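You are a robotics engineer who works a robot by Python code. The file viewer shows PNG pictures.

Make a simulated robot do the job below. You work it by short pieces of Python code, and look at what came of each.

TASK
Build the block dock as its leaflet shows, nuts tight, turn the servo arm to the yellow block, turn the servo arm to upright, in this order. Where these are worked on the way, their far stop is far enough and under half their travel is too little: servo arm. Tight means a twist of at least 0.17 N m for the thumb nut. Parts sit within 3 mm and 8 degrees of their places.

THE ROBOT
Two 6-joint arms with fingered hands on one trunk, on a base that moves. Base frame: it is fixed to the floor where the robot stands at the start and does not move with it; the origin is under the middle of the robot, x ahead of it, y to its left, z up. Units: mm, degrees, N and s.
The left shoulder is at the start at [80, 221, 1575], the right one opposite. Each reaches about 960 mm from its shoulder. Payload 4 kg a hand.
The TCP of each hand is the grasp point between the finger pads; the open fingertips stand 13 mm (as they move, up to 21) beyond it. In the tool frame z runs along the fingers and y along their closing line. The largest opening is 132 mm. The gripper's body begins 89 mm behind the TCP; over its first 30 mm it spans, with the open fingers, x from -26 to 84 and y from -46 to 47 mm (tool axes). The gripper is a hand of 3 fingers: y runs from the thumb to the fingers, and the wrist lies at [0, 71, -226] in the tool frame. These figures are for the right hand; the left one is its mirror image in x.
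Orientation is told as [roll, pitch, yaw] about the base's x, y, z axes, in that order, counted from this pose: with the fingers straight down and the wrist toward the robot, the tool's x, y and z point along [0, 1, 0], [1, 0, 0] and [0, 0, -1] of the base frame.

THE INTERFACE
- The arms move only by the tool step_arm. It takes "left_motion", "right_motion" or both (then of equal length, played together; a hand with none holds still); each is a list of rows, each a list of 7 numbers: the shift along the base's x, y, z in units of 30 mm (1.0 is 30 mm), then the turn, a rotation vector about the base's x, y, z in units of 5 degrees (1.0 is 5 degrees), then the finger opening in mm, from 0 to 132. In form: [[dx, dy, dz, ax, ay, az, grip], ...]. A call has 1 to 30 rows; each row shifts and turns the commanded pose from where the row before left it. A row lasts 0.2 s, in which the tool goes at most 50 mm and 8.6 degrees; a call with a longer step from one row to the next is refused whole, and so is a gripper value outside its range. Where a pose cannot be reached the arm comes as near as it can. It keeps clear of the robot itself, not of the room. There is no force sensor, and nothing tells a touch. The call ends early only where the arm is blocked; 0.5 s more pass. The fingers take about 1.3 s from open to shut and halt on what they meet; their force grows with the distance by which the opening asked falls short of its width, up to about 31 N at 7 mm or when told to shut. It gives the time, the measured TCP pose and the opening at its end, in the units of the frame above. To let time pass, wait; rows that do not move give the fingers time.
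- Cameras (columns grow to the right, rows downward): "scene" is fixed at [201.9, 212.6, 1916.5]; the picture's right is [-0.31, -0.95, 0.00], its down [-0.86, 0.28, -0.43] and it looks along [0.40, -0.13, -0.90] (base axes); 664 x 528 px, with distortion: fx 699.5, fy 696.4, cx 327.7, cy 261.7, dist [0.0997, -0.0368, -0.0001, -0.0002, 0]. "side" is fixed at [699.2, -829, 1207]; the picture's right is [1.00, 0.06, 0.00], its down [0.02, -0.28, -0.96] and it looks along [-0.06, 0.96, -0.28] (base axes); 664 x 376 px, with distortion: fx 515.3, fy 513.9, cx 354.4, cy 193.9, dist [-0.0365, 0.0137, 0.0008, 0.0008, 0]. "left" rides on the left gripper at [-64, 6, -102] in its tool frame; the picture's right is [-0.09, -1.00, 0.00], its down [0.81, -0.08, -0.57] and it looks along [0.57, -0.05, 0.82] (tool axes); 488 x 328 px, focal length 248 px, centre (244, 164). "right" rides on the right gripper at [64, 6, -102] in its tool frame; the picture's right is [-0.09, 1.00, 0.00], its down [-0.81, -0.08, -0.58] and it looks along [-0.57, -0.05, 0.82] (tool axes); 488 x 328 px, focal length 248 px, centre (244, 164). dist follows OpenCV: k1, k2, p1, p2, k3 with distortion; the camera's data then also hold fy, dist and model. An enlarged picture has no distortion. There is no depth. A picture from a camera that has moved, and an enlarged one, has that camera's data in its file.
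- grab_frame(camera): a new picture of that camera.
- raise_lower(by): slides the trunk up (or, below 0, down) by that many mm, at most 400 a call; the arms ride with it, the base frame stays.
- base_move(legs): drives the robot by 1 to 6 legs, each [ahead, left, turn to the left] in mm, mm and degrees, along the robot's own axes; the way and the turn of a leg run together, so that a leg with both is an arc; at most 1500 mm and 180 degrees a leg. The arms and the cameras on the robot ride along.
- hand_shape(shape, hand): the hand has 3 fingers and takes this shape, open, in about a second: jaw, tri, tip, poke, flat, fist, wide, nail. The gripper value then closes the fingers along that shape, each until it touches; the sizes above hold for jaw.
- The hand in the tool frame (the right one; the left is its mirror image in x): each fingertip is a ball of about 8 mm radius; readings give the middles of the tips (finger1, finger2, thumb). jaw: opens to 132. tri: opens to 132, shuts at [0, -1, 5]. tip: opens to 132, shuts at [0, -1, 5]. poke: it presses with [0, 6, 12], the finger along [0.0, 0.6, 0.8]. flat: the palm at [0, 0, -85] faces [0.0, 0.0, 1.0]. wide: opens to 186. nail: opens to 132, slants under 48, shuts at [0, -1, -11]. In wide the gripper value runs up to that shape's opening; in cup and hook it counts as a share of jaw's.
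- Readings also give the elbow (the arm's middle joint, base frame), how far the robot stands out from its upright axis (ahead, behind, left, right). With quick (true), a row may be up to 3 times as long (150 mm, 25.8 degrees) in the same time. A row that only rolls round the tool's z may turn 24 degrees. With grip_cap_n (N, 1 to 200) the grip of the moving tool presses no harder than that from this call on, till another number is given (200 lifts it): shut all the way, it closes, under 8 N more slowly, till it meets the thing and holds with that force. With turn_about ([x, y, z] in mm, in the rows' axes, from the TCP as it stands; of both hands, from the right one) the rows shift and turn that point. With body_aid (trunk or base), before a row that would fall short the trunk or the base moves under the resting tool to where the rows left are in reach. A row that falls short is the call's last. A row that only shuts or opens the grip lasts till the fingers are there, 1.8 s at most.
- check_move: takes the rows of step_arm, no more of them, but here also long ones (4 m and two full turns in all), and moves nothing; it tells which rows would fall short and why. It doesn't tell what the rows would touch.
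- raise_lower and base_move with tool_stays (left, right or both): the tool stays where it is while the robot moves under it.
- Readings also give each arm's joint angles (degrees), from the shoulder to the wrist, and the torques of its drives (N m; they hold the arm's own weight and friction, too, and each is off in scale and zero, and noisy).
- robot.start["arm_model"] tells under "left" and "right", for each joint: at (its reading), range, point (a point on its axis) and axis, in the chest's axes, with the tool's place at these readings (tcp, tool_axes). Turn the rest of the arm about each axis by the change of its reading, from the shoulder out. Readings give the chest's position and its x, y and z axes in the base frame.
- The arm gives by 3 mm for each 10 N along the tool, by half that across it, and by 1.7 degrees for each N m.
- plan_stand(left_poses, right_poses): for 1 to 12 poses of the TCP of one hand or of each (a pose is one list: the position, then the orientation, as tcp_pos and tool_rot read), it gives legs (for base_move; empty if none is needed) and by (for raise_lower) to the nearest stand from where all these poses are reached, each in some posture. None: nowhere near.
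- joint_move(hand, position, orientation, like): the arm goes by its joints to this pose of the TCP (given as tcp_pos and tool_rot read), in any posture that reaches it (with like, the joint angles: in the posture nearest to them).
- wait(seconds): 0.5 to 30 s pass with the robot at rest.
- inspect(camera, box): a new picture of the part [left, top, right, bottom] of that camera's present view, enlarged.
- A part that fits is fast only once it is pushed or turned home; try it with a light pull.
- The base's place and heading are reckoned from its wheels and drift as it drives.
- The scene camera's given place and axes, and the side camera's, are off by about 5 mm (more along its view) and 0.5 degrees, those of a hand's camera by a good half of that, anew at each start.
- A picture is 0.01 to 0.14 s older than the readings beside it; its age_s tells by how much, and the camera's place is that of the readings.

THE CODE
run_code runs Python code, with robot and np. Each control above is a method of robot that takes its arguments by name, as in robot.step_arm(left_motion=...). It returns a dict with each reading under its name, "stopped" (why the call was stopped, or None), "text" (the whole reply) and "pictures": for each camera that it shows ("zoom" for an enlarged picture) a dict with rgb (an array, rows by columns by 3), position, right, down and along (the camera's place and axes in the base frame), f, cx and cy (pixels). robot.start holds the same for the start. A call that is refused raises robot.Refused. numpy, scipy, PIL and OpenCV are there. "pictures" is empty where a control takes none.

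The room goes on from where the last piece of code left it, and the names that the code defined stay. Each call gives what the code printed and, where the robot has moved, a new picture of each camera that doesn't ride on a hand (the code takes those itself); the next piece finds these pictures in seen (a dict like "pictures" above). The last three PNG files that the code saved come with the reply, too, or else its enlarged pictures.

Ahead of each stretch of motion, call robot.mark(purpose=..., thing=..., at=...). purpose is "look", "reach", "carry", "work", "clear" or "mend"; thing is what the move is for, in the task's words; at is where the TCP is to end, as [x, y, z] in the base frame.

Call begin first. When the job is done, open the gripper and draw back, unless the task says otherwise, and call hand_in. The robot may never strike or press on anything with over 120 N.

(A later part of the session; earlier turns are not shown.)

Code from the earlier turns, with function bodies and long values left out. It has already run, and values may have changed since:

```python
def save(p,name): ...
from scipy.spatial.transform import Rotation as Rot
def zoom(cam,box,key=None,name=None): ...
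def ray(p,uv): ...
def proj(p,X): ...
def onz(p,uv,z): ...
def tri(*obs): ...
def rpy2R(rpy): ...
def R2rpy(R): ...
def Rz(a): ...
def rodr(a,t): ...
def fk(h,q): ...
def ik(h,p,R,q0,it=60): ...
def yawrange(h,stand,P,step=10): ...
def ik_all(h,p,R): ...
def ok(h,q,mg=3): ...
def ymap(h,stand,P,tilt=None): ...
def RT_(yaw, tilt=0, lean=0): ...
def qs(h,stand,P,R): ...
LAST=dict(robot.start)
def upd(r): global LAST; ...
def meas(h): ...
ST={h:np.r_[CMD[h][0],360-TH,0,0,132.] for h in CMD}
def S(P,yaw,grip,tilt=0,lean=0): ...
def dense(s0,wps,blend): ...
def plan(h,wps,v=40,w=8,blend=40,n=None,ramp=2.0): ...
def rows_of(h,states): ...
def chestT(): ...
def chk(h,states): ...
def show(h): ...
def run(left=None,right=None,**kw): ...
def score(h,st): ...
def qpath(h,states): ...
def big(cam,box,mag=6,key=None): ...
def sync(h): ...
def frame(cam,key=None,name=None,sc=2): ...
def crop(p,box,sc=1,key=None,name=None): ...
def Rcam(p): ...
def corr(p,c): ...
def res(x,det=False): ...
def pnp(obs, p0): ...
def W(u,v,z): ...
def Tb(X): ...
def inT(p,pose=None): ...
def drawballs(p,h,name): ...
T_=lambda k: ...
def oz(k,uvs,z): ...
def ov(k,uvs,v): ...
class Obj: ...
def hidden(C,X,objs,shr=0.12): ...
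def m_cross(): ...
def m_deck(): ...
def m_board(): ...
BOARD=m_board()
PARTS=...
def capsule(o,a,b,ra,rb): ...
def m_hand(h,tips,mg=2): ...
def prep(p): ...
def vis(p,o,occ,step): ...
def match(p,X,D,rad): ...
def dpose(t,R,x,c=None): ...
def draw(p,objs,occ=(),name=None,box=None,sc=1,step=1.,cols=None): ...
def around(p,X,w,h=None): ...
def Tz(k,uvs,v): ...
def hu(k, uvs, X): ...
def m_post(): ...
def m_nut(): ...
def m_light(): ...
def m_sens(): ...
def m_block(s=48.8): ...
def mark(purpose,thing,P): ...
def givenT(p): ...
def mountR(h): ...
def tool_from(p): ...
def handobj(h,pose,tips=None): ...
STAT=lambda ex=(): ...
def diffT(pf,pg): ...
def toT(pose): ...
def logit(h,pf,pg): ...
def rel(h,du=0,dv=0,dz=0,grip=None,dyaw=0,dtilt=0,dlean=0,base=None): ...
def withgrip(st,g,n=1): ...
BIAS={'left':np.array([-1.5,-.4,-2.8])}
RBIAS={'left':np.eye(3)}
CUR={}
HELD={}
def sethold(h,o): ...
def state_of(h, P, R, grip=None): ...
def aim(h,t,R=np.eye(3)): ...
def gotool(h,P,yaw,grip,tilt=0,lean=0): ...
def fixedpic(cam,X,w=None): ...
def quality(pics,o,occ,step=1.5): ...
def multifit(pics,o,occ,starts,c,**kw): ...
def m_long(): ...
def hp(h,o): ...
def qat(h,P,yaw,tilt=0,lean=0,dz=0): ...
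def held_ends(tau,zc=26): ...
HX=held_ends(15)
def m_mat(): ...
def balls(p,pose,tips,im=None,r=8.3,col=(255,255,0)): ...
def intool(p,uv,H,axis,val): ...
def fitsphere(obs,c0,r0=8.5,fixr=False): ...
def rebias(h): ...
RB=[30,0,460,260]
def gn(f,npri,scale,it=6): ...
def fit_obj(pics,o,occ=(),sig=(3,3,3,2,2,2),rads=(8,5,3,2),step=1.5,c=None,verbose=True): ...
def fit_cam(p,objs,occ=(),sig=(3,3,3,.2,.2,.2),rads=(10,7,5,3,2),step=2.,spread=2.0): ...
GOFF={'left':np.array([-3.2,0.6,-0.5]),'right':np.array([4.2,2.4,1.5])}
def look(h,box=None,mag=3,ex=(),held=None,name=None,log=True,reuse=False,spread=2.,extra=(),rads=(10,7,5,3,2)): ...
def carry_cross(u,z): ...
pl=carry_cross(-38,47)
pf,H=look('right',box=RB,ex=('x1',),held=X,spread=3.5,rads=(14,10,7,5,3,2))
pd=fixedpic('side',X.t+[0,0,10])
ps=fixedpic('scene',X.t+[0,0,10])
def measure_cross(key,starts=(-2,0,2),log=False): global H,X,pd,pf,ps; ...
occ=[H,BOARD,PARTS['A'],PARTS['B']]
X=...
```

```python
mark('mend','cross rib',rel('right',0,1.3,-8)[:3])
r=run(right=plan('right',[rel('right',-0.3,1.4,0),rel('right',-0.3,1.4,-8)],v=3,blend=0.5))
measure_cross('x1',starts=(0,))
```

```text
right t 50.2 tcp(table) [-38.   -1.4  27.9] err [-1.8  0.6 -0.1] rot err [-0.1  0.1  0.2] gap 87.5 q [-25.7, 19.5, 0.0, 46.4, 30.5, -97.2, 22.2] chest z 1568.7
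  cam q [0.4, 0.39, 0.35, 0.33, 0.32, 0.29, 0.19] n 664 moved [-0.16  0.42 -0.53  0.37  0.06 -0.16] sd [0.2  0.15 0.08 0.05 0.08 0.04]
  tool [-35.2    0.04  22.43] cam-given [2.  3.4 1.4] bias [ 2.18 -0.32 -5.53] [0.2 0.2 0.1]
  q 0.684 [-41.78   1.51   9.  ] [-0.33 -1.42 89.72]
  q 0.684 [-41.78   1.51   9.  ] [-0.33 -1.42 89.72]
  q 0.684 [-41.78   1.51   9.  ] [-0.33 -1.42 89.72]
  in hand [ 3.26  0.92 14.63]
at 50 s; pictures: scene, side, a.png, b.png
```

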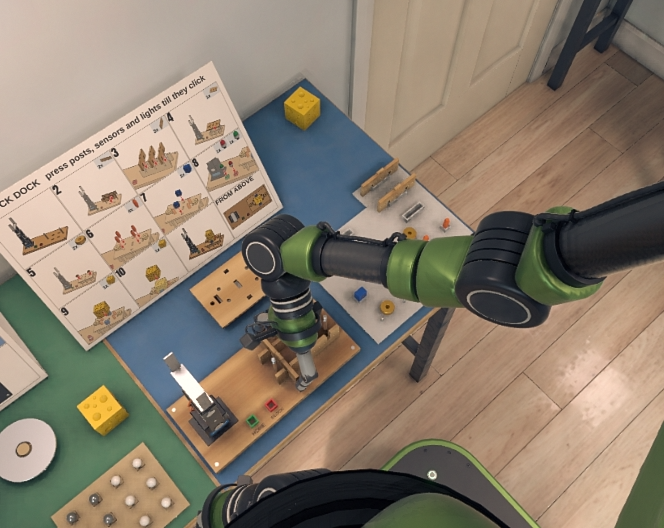

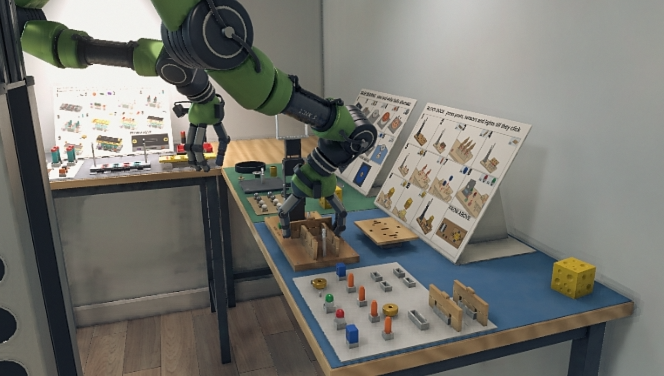

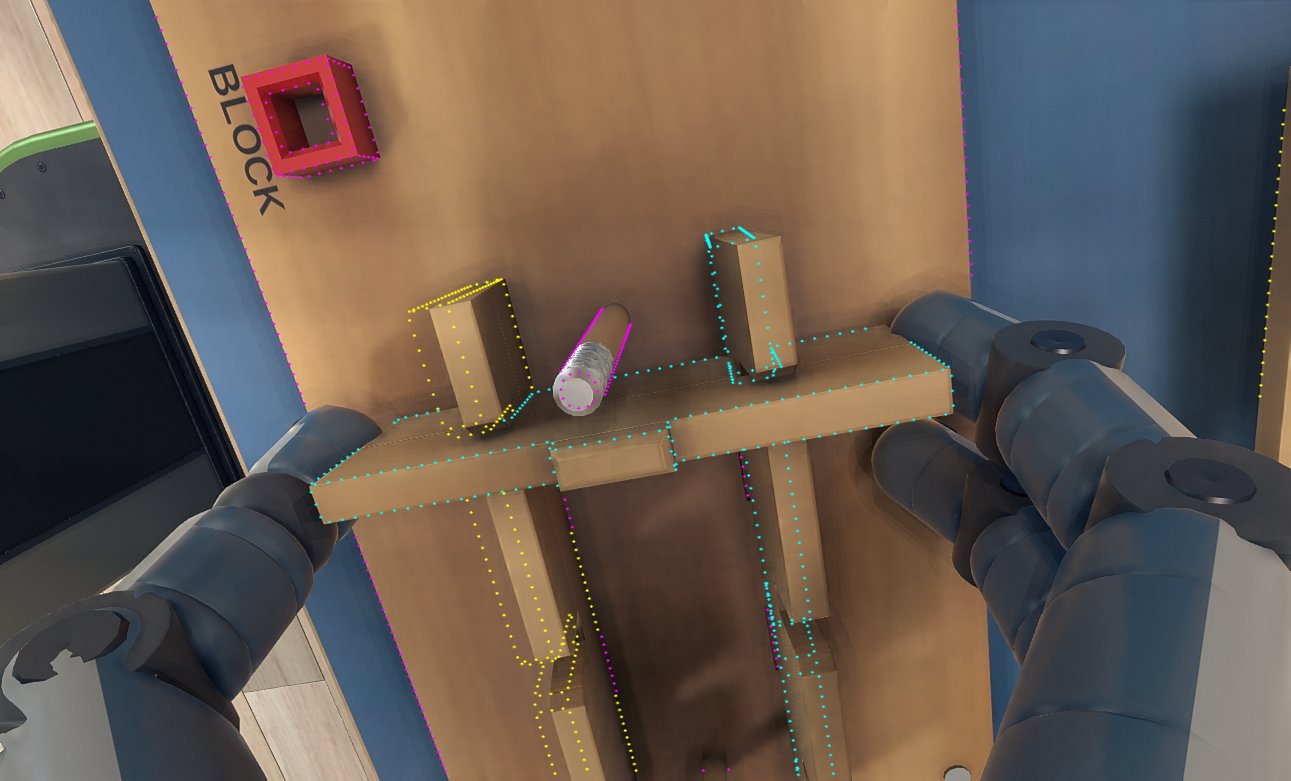

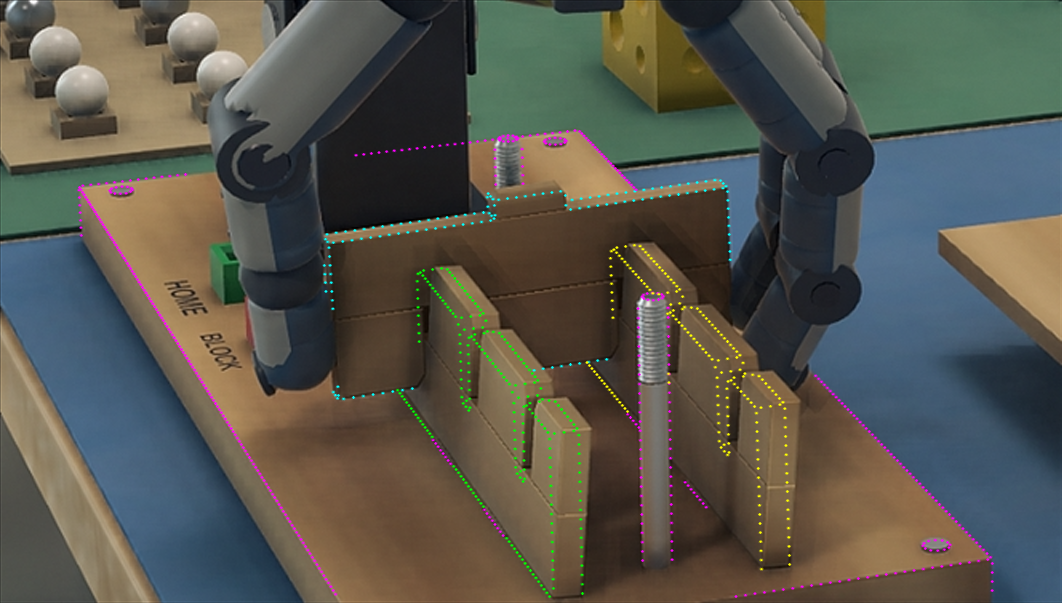

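```python
r=run(right=plan('right',[rel('right',-0.2,-1.3,-3)],v=2.5))
def refit_long(pics,extra):
    for k in 'AB':
        q=multifit(pics,PARTS[k].at((PARTS[k].t[0],-22 if k=='A' else 22,0),np.eye(3)),extra+[BOARD,PARTS['B' if k=='A' else 'A']],[(0,0,0,a,0,0) for a in(-4,-2,0,2,4)],(0,0,0),sig=(.5,.5,.3,3,.3,.5),rads=(4,3,2)); PARTS[k]=q
measure_cross('x1',starts=(0,)); refit_long([pf,pd],[H,X])
draw(pd,[X,BOARD,PARTS['A'],PARTS['B']],[H],'b.png',sc=1.6,step=2)
```

```text
right t 51.3 tcp(table) [-38.4  -3.   25.6] err [-2.   0.8  0.6] rot err [-0.1  0.1  0.2] gap 85.6 q [-25.8, 19.5, 0.0, 45.7, 30.5, -96.6, 22.0] chest z 1568.7
  cam q [0.56, 0.55, 0.54, 0.54, 0.53, 0.38, 0.11] n 613 moved [ 0.84  1.43  0.49  0.18 -0.07 -0.1 ] sd [0.16 0.12 0.1  0.05 0.07 0.04]
  tool [-35.41  -1.5   19.62] cam-given [3.  4.4 2.4] bias [ 2.18 -0.56 -5.33] [ 0.1 -0.   0.2]
  q 0.701 [-41.8   -0.17   6.83] [-0.2  -2.21 89.71]
  q 0.701 [-41.79  -0.16   6.83] [-0.2  -2.21 89.71]
  q 0.701 [-41.79  -0.16   6.83] [-0.2  -2.21 89.71]
  in hand [ 3.26  0.84 13.96]
  q 0.716 [ -0.33 -21.85   0.17] [ 1.56  0.13 -0.17]
  q 0.716 [ -0.32 -21.84   0.18] [ 1.57  0.12 -0.17]
  q 0.716 [ -0.32 -21.84   0.18] [ 1.57  0.12 -0.17]
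  q 0.720 [ 0.02 22.15  0.22] [ 1.44  0.13 -0.13]
  q 0.717 [ 0.01 22.15  0.22] [ 1.43  0.13 -0.13]
  q 0.577 [-0.09 22.15  0.42] [1.85 0.2  0.  ]
at 51 s; pictures: scene, side, a.png, b.png
```

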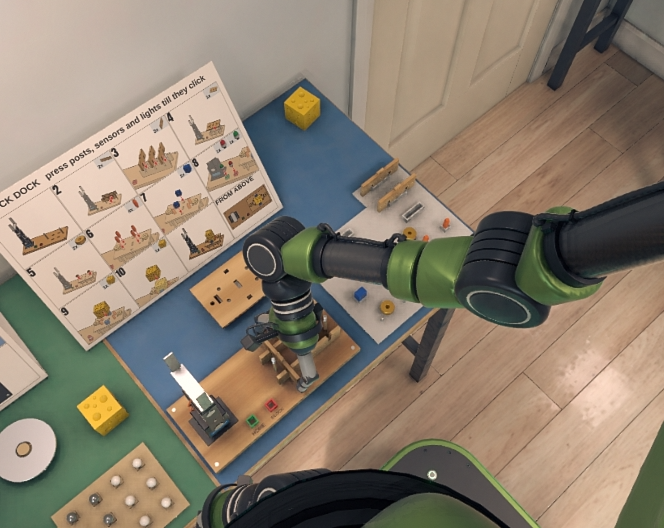

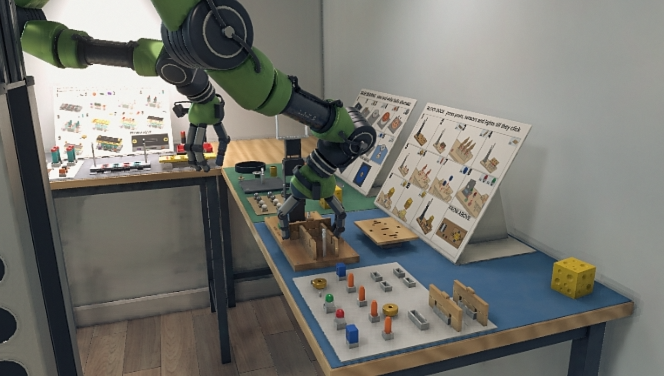

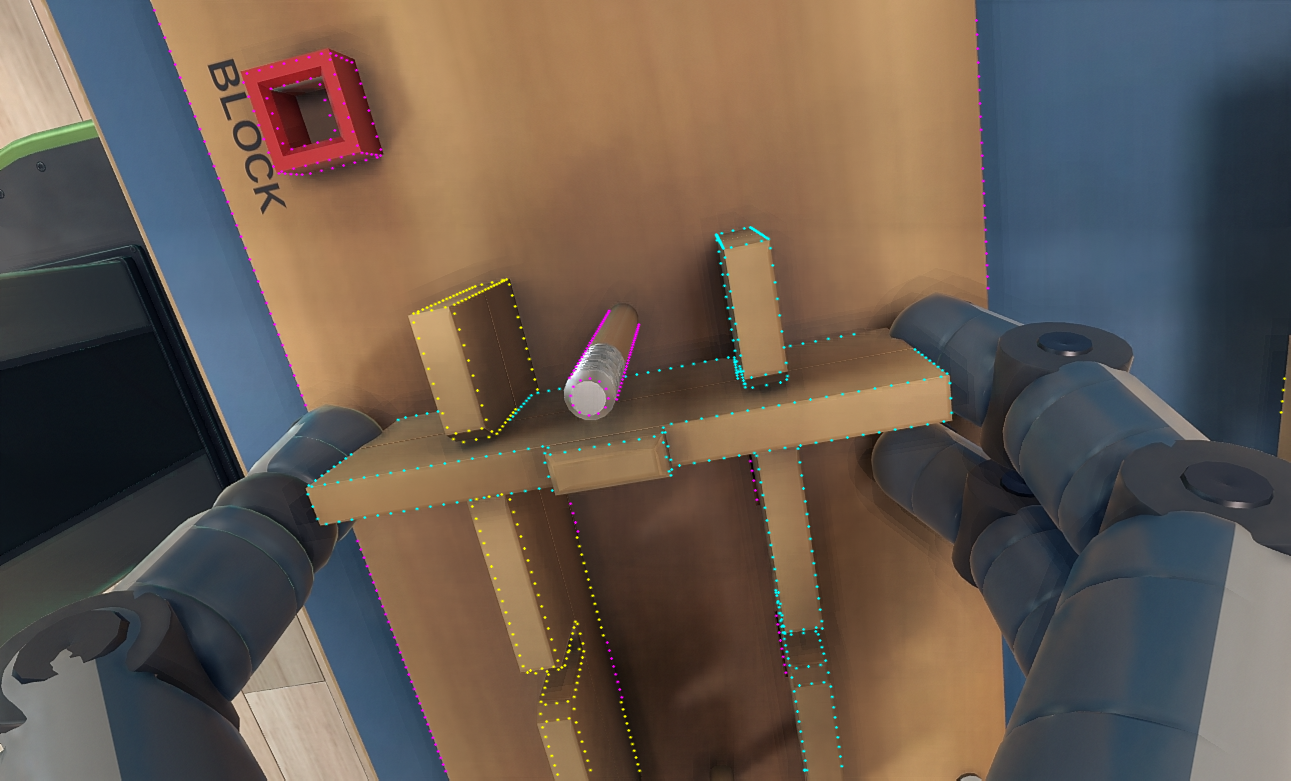

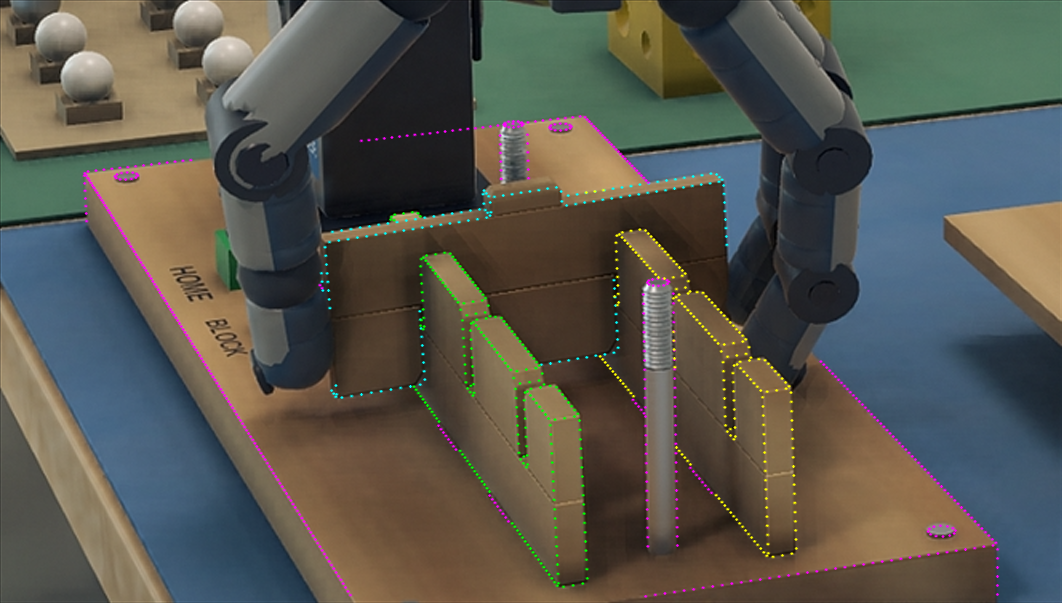

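```python
mark('clear','cross rib',rel('right',0,0,60)[:3])
r=run(right=np.array([rel('right',grip=104)]))
def check_seated(key,u,z=0):
    global X,pd,ps
    H=handobj('right',(CUR['right'][1].t,CUR['right'][1].R)); X=m_cross().at((u,0,z),Rz(90)); pd=fixedpic('side',(u,0,20)); ps=fixedpic('scene',(u,0,20))
    oth=[o for k,o in PARTS.items() if k!=key and k[0] in 'ABx']
    X=multifit([pd,ps],X,[H,BOARD]+oth,[(0,0,b,0,0,0) for b in(0,2,4,6)],(0,0,18),sig=(1,1,1,2,2,1),rads=(5,3,2)); PARTS[key]=X
    refit_long([pd,ps],[H]+[o for k,o in PARTS.items() if k[0]=='x']); draw(pd,[o for k,o in PARTS.items() if k[0] in 'ABx']+[BOARD],[H],'b.png',sc=1.6,step=2)
check_seated('x1',-42)
```

```text
right t 52.2 tcp(table) [-38.4  -3.   25.7] err [-2.   0.8  0.7] rot err [-0.1  0.1  0.2] gap 106.0 q [-25.8, 19.5, 0.0, 45.7, 30.5, -96.7, 22.0] chest z 1568.7
  q 0.738 [-42.09   0.33   0.1 ] [ 0.01 -0.12 89.61]
  q 0.589 [-42.04   0.32   2.2 ] [-0.57 -0.1  89.67]
  q 0.582 [-41.99   0.33   2.34] [-0.67 -0.03 89.66]
  q 0.744 [ -0.23 -21.87   0.09] [ 0.4   0.04 -0.13]
  q 0.744 [ -0.23 -21.88   0.09] [ 0.39  0.04 -0.13]
  q 0.744 [ -0.23 -21.88   0.09] [ 0.39  0.04 -0.13]
  q 0.755 [ 0.   22.08  0.11] [ 0.25  0.09 -0.18]
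  q 0.755 [ 0.   22.09  0.11] [ 0.26  0.09 -0.18]
  q 0.755 [ 0.   22.08  0.11] [ 0.25  0.09 -0.18]
at 52 s; pictures: scene, side, b.png
```

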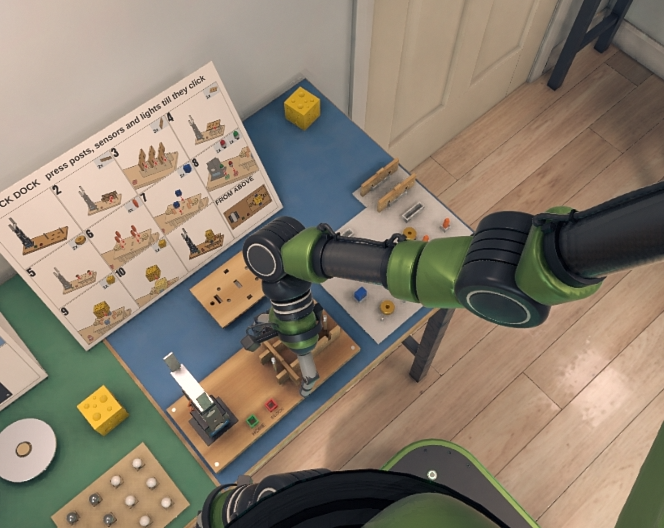

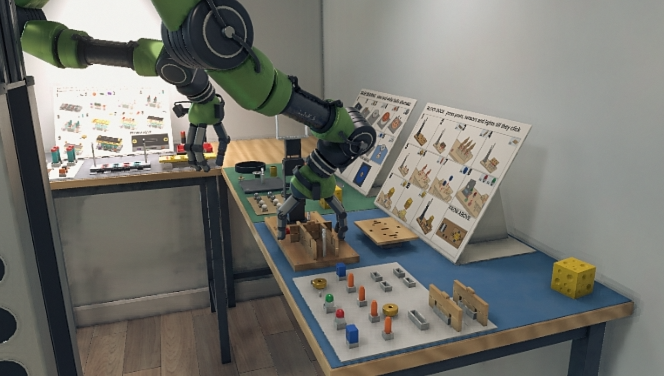

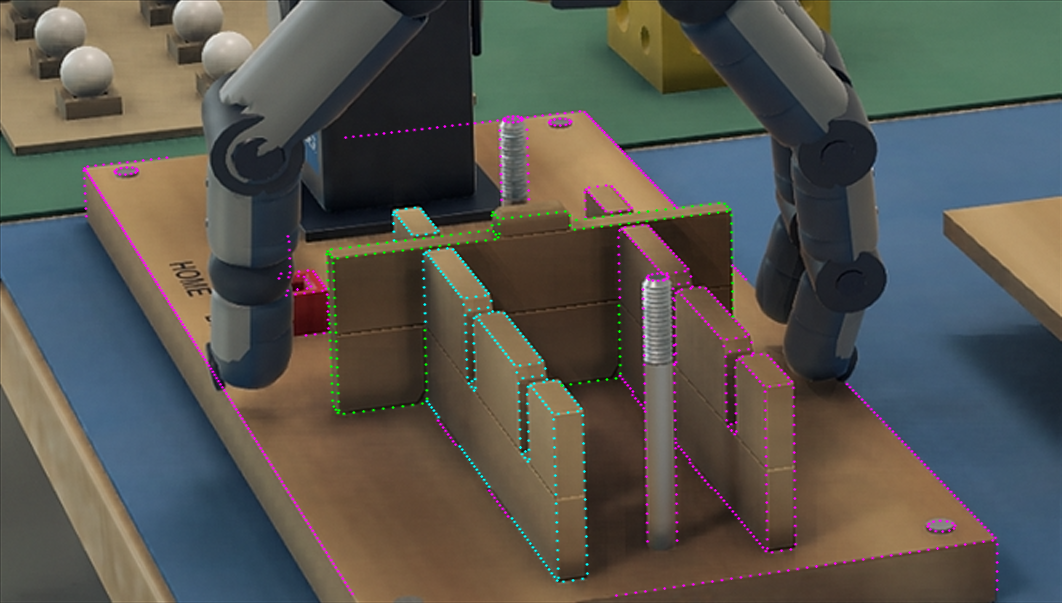

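```python
BD={'mat':(np.array([2.3,-0.2,-4.8]),Rot.from_rotvec([-.2,-.1,-.15],degrees=True).as_matrix()),'dock':(np.array([1.8,-0.4,-6.0]),Rot.from_rotvec([.1,0,.15],degrees=True).as_matrix())}
def fetch_cross(key):
    global X,pf,H
    HELD['right']=HX; BIAS['right'],RBIAS['right']=BD['mat']; g=aim('right',PARTS[key].t); g[6]=104
    z0=Tb(ST['right'][:3])[2]
    pl=plan('right',[rel('right',0,0,92-z0,dlean=-5),rel('right',-50,-5,66,base=g,dyaw=10),rel('right',0,0,45,base=g),g],v=36,w=7.5,blend=[22,40,18],ramp=3); chk('right',pl)
    mark('reach','cross rib',g[:3]); run(right=pl)
    GOFF['right']=np.array([4.8,2.4,1.2]); pf,H=look('right',box=RB)
    X=PARTS[key].at(PARTS[key].t); sethold('right',X); print('wanted',HX[0]); draw(pf,STAT(),[H],'a.png',step=2)
    tp=np.array(LAST['right_fingertips']); print('tips rel. rib',(H.t+tp@H.R.T-X.t))
fetch_cross('x2')
```

```text
right 18 rows; qmin [ -26.    4.    0.   48.   30. -105.   23.] qmax [ 24.  19.   0.  79.  45. -75.  58.] maxstep 11.0
right t 56.2 tcp(table) [322.2 100.3  23. ] err [-2.8  0.2 -0.3] rot err [ 0.1  0.1 -0.1] gap 105.7 q [23.7, 11.8, 0.0, 56.5, 45.5, -75.4, 51.6] chest z 1568.7
  cam q [0.65, 0.65, 0.65, 0.65, 0.63, 0.43, 0.32] n 852 moved [-0.53  0.69 -0.07 -0.22  0.23 -0.09] sd [0.2  0.12 0.09 0.05 0.08 0.02]
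  tool [323.98 103.25  19.16] cam-given [4.3 3.1 1.1] bias [ 1.58  0.1  -4.19] [-0.1  0.4  0.1]
  in hand [-1.1   1.33 30.72]
wanted [-0.7  0.3 30.2]
tips rel. rib [[ 59.5  -0.6  26.8]
 [ 57.  -23.   20.1]
 [-61.7   1.4  27. ]]
at 56 s; pictures: scene, side, a.png
```

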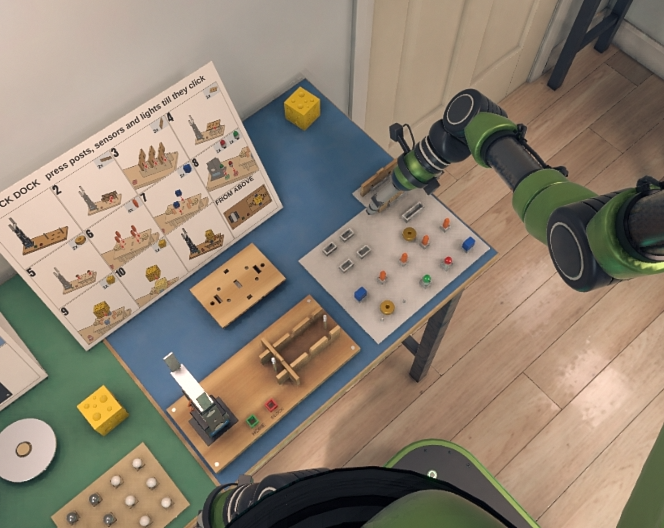

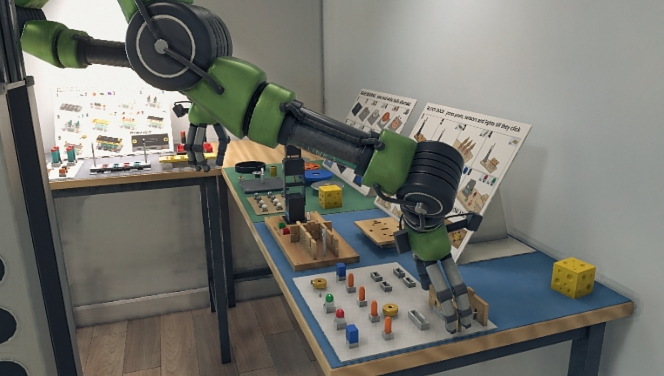

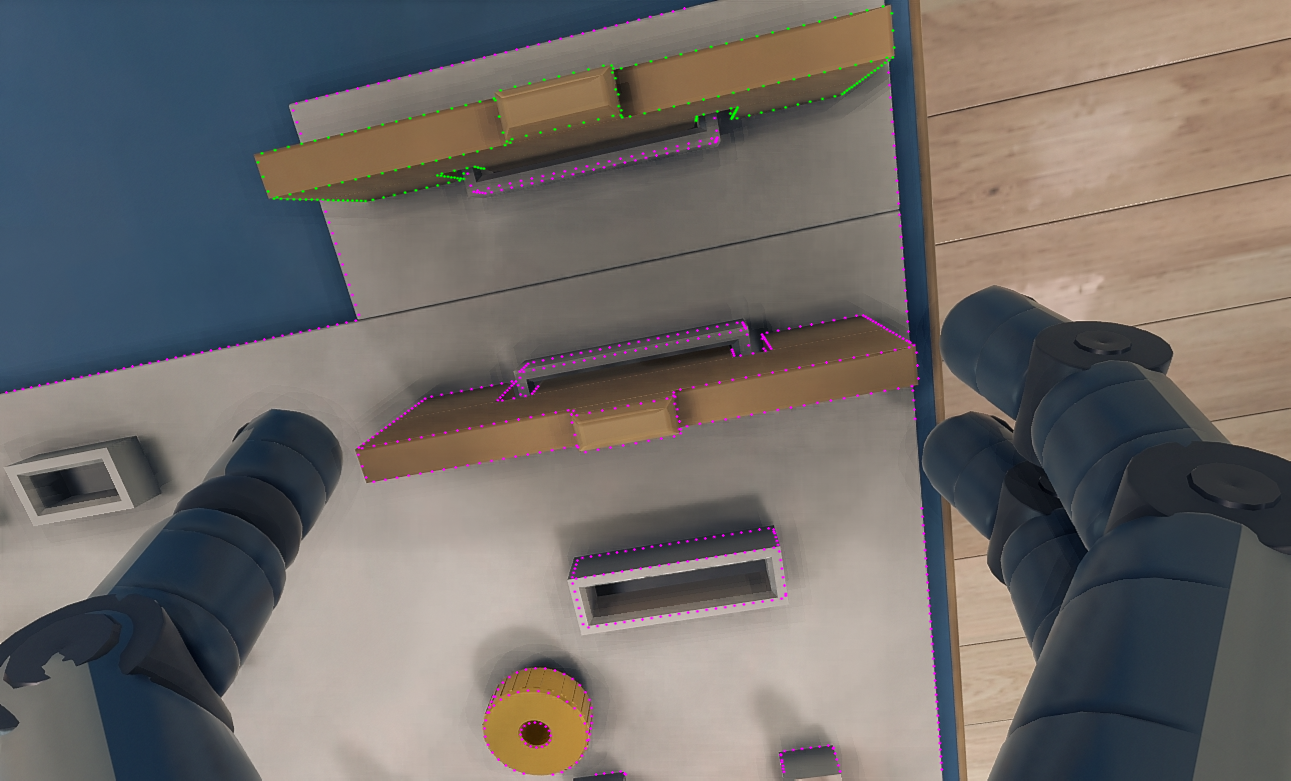

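```python
r=run(right=np.array([rel('right',grip=85.3)])); print(LAST['right_fingertips'])
def carry_cross(u,z):
    BIAS['right'],RBIAS['right']=BD['dock']; hov=aim('right',(u,0,z),Rz(89.7))
    pl=plan('right',[rel('right',0,0,24),rel('right',-25,-5,80,dyaw=10),rel('right',22,40,72-z,base=hov,dyaw=-10,dlean=-7),rel('right',0,5,66-z,base=hov,dlean=-4),hov],v=32,w=7,blend=[12,50,30,12],ramp=3); chk('right',pl); return pl
tp=LAST['right_fingertips']
if tp[1][1]>42:
    pl=carry_cross(0,43); mark('carry','cross rib',aim('right',(0,0,0),Rz(90))[:3]); r=run(right=pl); print(LAST['right_fingertips'])
    GOFF['right']=np.array([2.3,3.5,1.8]); measure_cross('x2',starts=(-3,0,3),log=True)
```

```text
right t 57.7 tcp(table) [321.8 100.3  23. ] err [-2.9  0.6 -0.3] rot err [ 0.1  0.1 -0.1] gap 79.8 q [23.7, 11.7, 0.0, 56.6, 45.5, -75.3, 51.5] chest z 1568.7
[[12.2, 51.9, 4.8], [-11.9, 43.8, 5.7], [-0.4, -49.8, 3.7]]
right 18 rows; qmin [ -20.    5.    0.   58.   30. -112.   24.] qmax [ 23.  12.   0.  80.  45. -76.  57.] maxstep 6.0
right t 61.8 tcp(table) [ 3.3 -3.9 80.2] err [-3.1  1.5  1.2] rot err [-0.3 -0.3  0. ] gap 85.2 q [-20.6, 11.4, 0.0, 67.2, 30.0, -110.7, 24.0] chest z 1568.6
[[12.2, 51.9, 4.8], [-12.3, 49.9, 4.9], [0.2, -51.6, 4.3]]
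  cam q [0.78, 0.78, 0.78, 0.78, 0.78, 0.78, 0.28] n 1272 moved [-0.36  0.42 -1.63  0.4  -0.18 -0.06] sd [0.14 0.13 0.08 0.04 0.04 0.02]
  tool [ 5.86 -0.97 74.76] cam-given [1.9 3.9 0.2] bias [ 1.04 -0.11 -4.26] [ 0.4 -0.2  0.1]
  q 0.745 [-0.7   0.49 45.79] [-0.25 -0.14 89.77]
  q 0.745 [-0.7   0.49 45.79] [-0.25 -0.14 89.77]
  q 0.745 [-0.7   0.49 45.79] [-0.25 -0.14 89.77]
  in hand [-0.77  1.33 29.7 ]
at 62 s; pictures: scene, side, a.png, b.png
```

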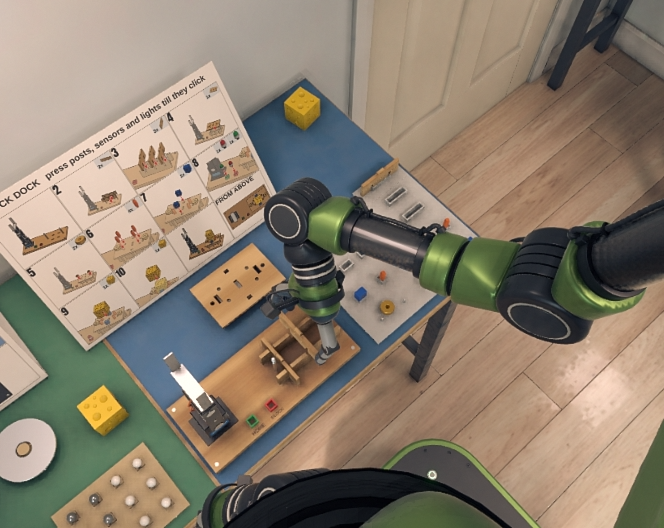

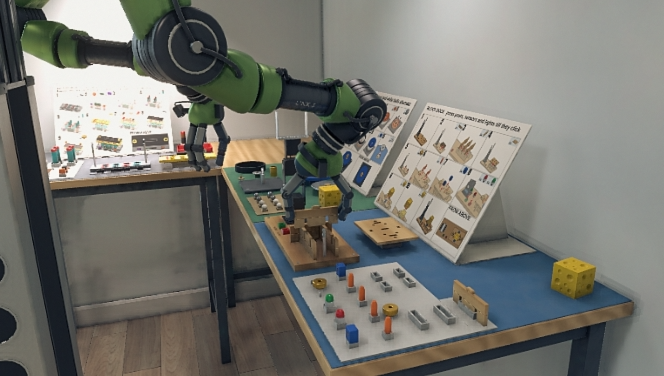

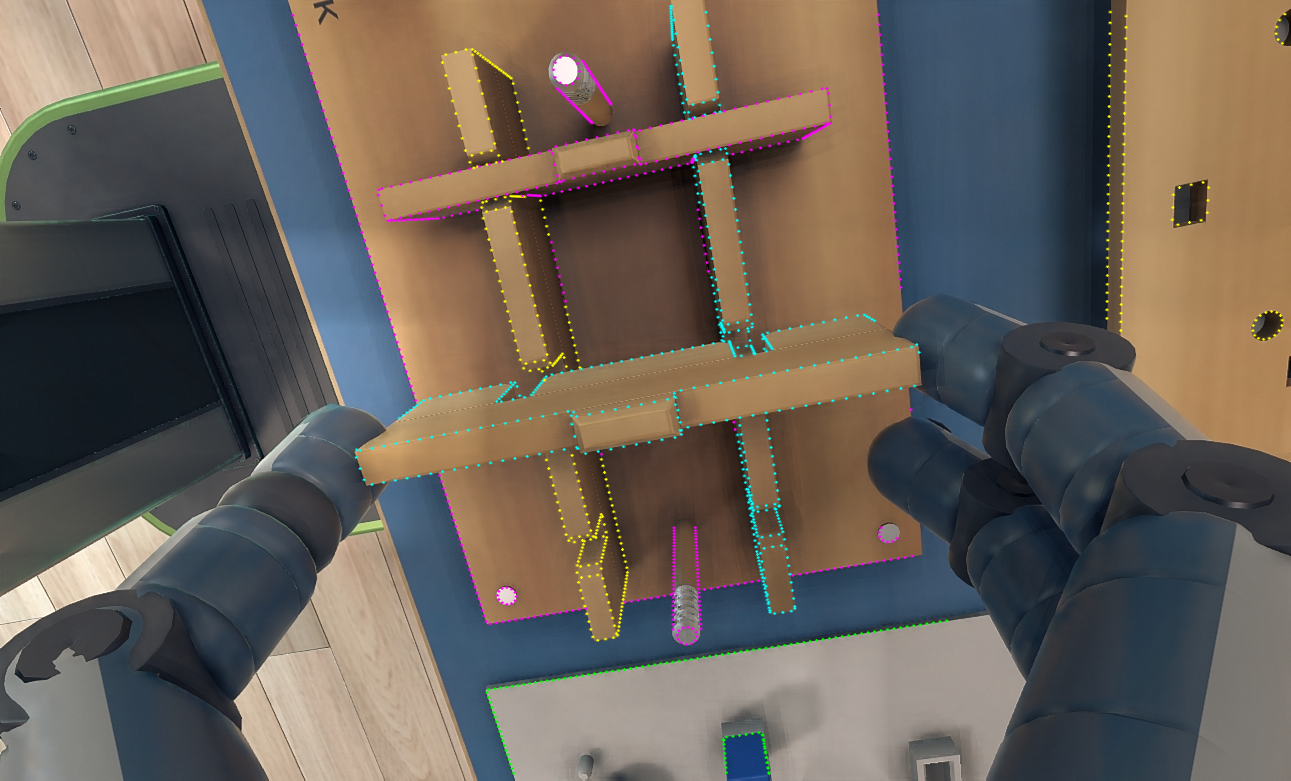

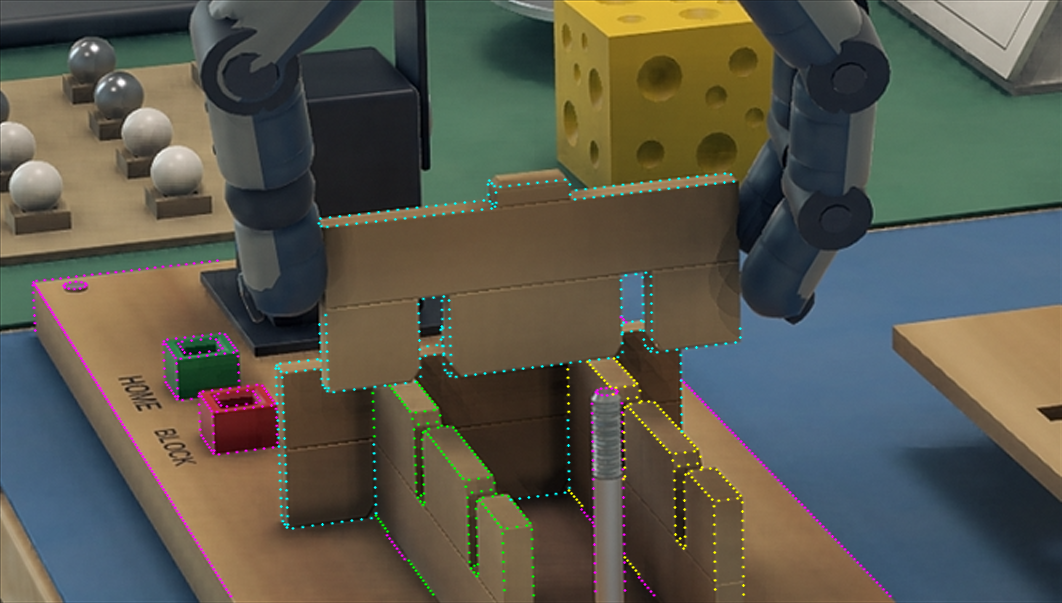

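```python
r=run(right=plan('right',[aim('right',(-0.1,0.3,40),Rz(89.7)),aim('right',(-0.1,0.3,22),Rz(89.7))],v=7,w=2.5,blend=2))
measure_cross('x2',starts=(0,))
```

```text
right t 63.4 tcp(table) [ 4.4 -5.  54.2] err [-4.   1.2 -1. ] rot err [-0.2  0.1  0.2] gap 85.2 q [-20.3, 13.3, 0.0, 60.1, 29.3, -106.7, 21.0] chest z 1568.6
  cam q [0.76, 0.76, 0.76, 0.76, 0.76, 0.63, 0.27] n 1158 moved [ 0.05  0.94 -1.59  0.31 -0.16 -0.05] sd [0.11 0.1  0.07 0.03 0.04 0.02]
  tool [ 6.76 -1.95 49.75] cam-given [2.4 4.4 0.2] bias [ 1.22 -0.96 -5.45] [ 0.  -0.2  0.2]
  q 0.748 [ 0.08 -0.81 20.72] [ 0.06  0.4  89.84]
  q 0.747 [ 0.08 -0.81 20.72] [ 0.06  0.4  89.84]
  q 0.747 [ 0.08 -0.81 20.72] [ 0.06  0.4  89.84]
  in hand [-0.82  1.28 29.76]
at 63 s; pictures: scene, side, a.png, b.png
```

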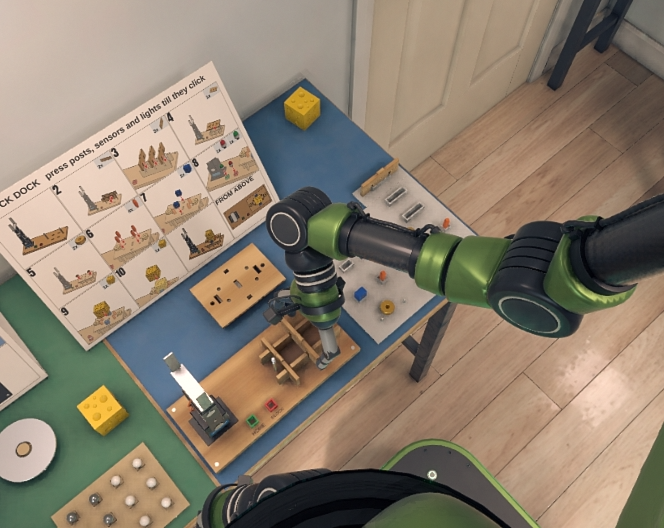

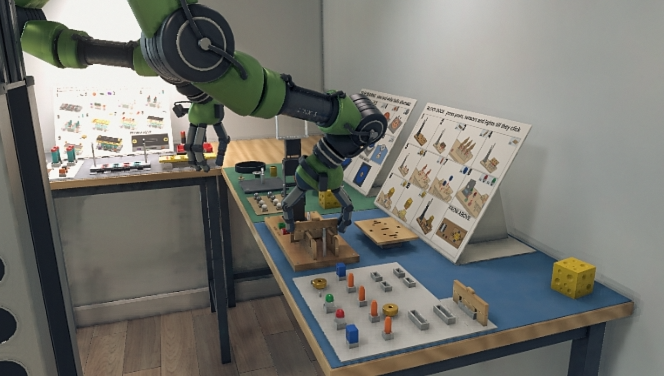

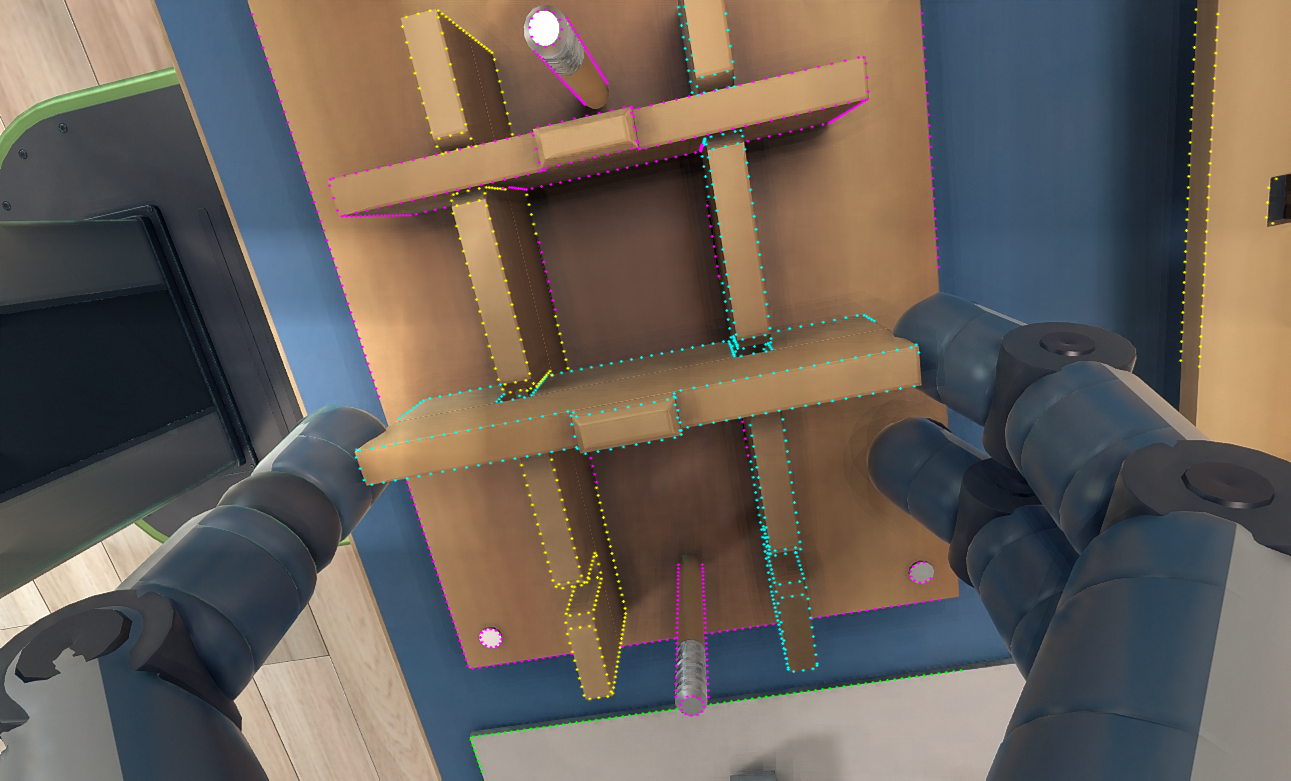

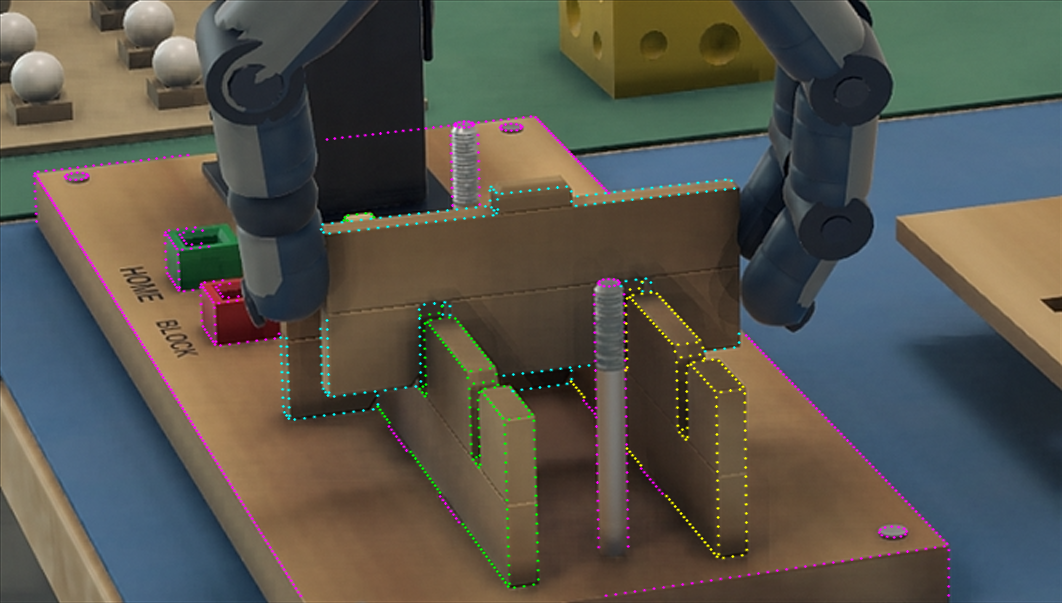

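```python
r=run(right=plan('right',[aim('right',(0,-0.05,19),Rz(89.8)),aim('right',(0,0.1,0),Rz(89.8))],v=5,w=2.5,blend=1))
measure_cross('x2',starts=(0,))
```

```text
right t 65.2 tcp(table) [ 4.9 -3.4 34.7] err [-3.2  0.5  0.2] rot err [-0.1  0.1  0.2] gap 85.2 q [-20.4, 14.7, 0.0, 54.6, 28.6, -102.5, 18.8] chest z 1568.6
  cam q [0.72, 0.72, 0.72, 0.72, 0.71, 0.48, 0.29] n 1054 moved [-1.09 -0.48 -0.41  0.39 -0.3   0.12] sd [0.09 0.08 0.06 0.03 0.04 0.02]
  tool [ 6.39 -1.63 29.64] cam-given [1.2 3.  1.4] bias [ 0.95 -1.35 -4.84] [ 0.4 -0.1  0.2]
  q 0.761 [-0.31 -0.06  0.54] [ 0.15 -0.33 89.78]
  q 0.761 [-0.31 -0.05  0.54] [ 0.15 -0.33 89.78]
  q 0.761 [-0.31 -0.05  0.55] [ 0.15 -0.33 89.78]
  in hand [-0.81  1.33 29.86]
at 65 s; pictures: scene, side, a.png, b.png
```

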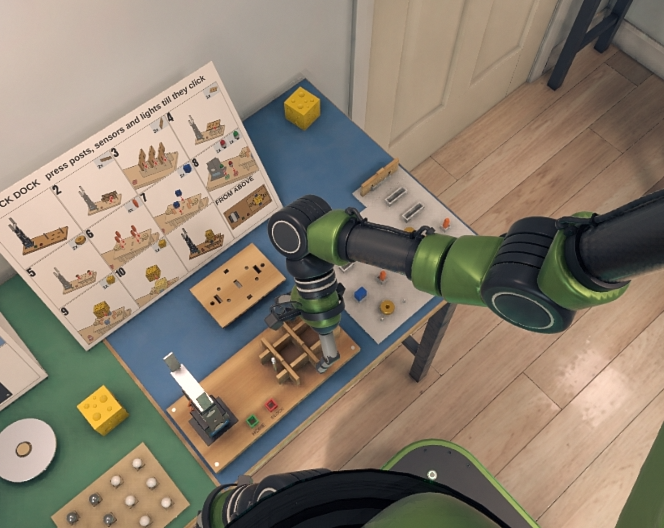

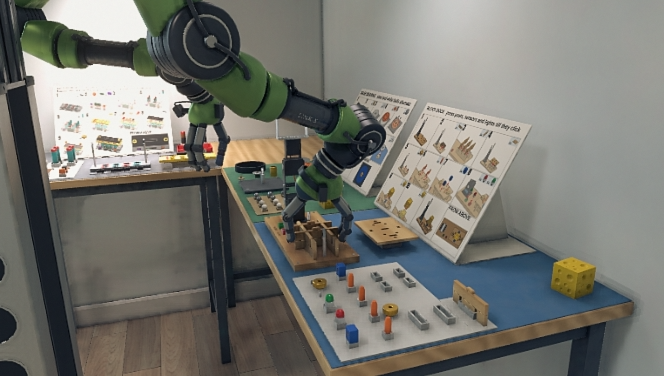

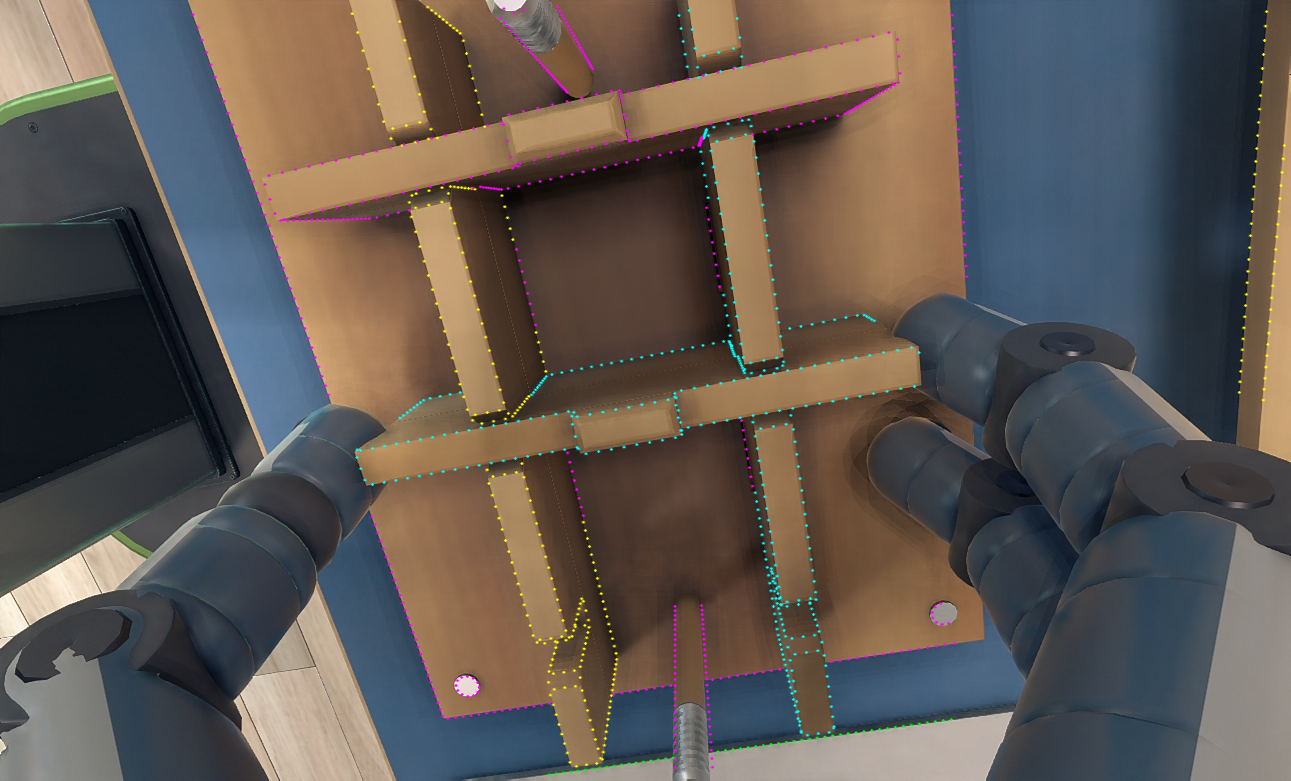

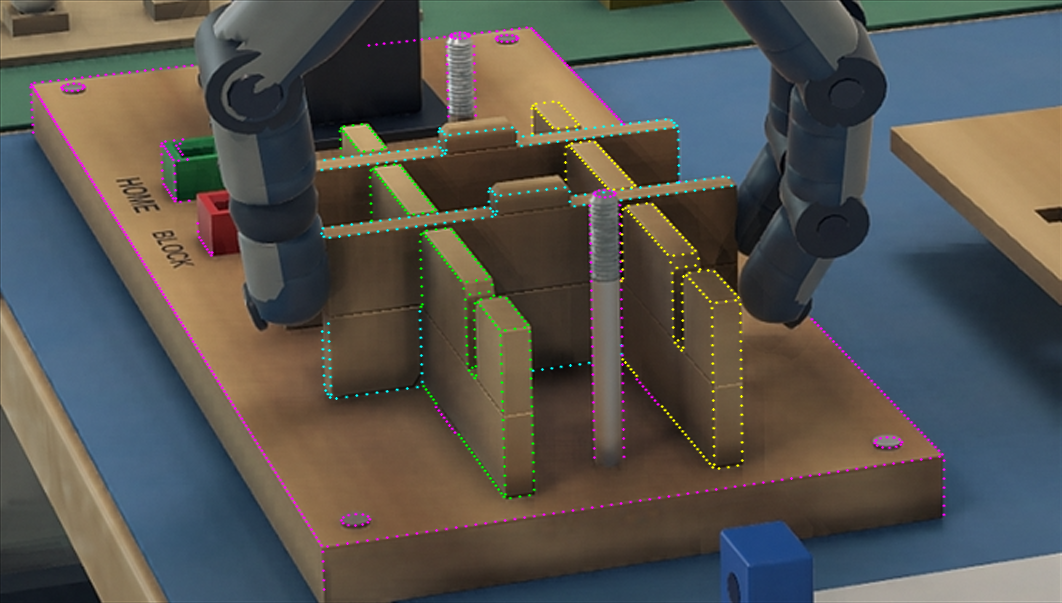

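```python
PARTS['x2']=X.at((X.t[0],X.t[1],0.1),X.R)
def safe(h,pl):
    Q=qpath(h,pl); okk=(not np.isnan(Q).any()) and np.abs(Q[:,5]).max()<114.5 and np.abs(Q[:,6]).max()<170 and Q[:,3].max()<146
    if not okk: chk(h,pl); raise Exception('path out of range')
    return pl
def fetch_cross(key):
    global X,pf,H
    HELD['right']=HX; BIAS['right'],RBIAS['right']=BD['mat']; g=aim('right',PARTS[key].t); g[6]=104
    z0=Tb(ST['right'][:3])[2]
    pl=plan('right',[rel('right',0,0,92-z0,dlean=-7),rel('right',-50,-5,66,base=g,dyaw=10),rel('right',0,0,45,base=g),g],v=36,w=7.5,blend=[22,40,18],ramp=3); chk('right',pl)
    mark('reach','cross rib',g[:3]); run(right=safe('right',pl))
    GOFF['right']=np.array([4.6,2.6,1.2]); pf,H=look('right',box=RB)
    X=PARTS[key].at(PARTS[key].t); sethold('right',X); print('wanted',HX[0]); draw(pf,STAT(),[H],'a.png',step=2)
    tp=np.array(LAST['right_fingertips']); print('tips rel. rib',(H.t+tp@H.R.T-X.t))
mark('clear','cross rib',rel('right',0,0,55)[:3])
r=run(right=np.array([rel('right',grip=104)]))
BD['mat']=(np.array([1.5,0.,-4.4]),Rot.from_rotvec([-.1,.2,0],degrees=True).as_matrix())
fetch_cross('x3')
```

```text
right t 66.3 tcp(table) [ 5.3 -3.1 34.7] err [-2.8  0.1  0.2] rot err [-0.1  0.1  0.2] gap 103.9 q [-20.3, 14.7, 0.0, 54.6, 28.6, -102.4, 18.8] chest z 1568.6
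right 18 rows; qmin [ -21.    6.    0.   42.   29. -107.   19.] qmax [ 21.  22.   0.  77.  47. -70.  58.] maxstep 11.0
right t 70.6 tcp(table) [323.  144.4  21.8] err [-3.6  0.2 -1.2] rot err [ 0.1 -0.2 -0.1] gap 104.0 q [21.4, 20.7, 0.0, 43.0, 46.8, -70.3, 49.7] chest z 1569.8
  cam q [0.61, 0.61, 0.61, 0.61, 0.6, 0.57, 0.45] n 551 moved [-0.07 -0.27 -1.27 -0.01  0.2  -0.01] sd [0.26 0.15 0.17 0.07 0.1  0.05]
  tool [325.62 147.7   16.67] cam-given [ 4.5  2.3 -0.1] bias [ 2.39 -0.34 -6.33] [ 0.1  0.3 -0.1]
  in hand [-0.11 -0.64 28.42]
wanted [-0.7  0.3 30.2]
tips rel. rib [[ 61.6  -1.4  23.9]
 [ 58.8 -23.9  18.3]
 [-60.1   0.1  24.7]]
at 71 s; pictures: scene, side, a.png
```

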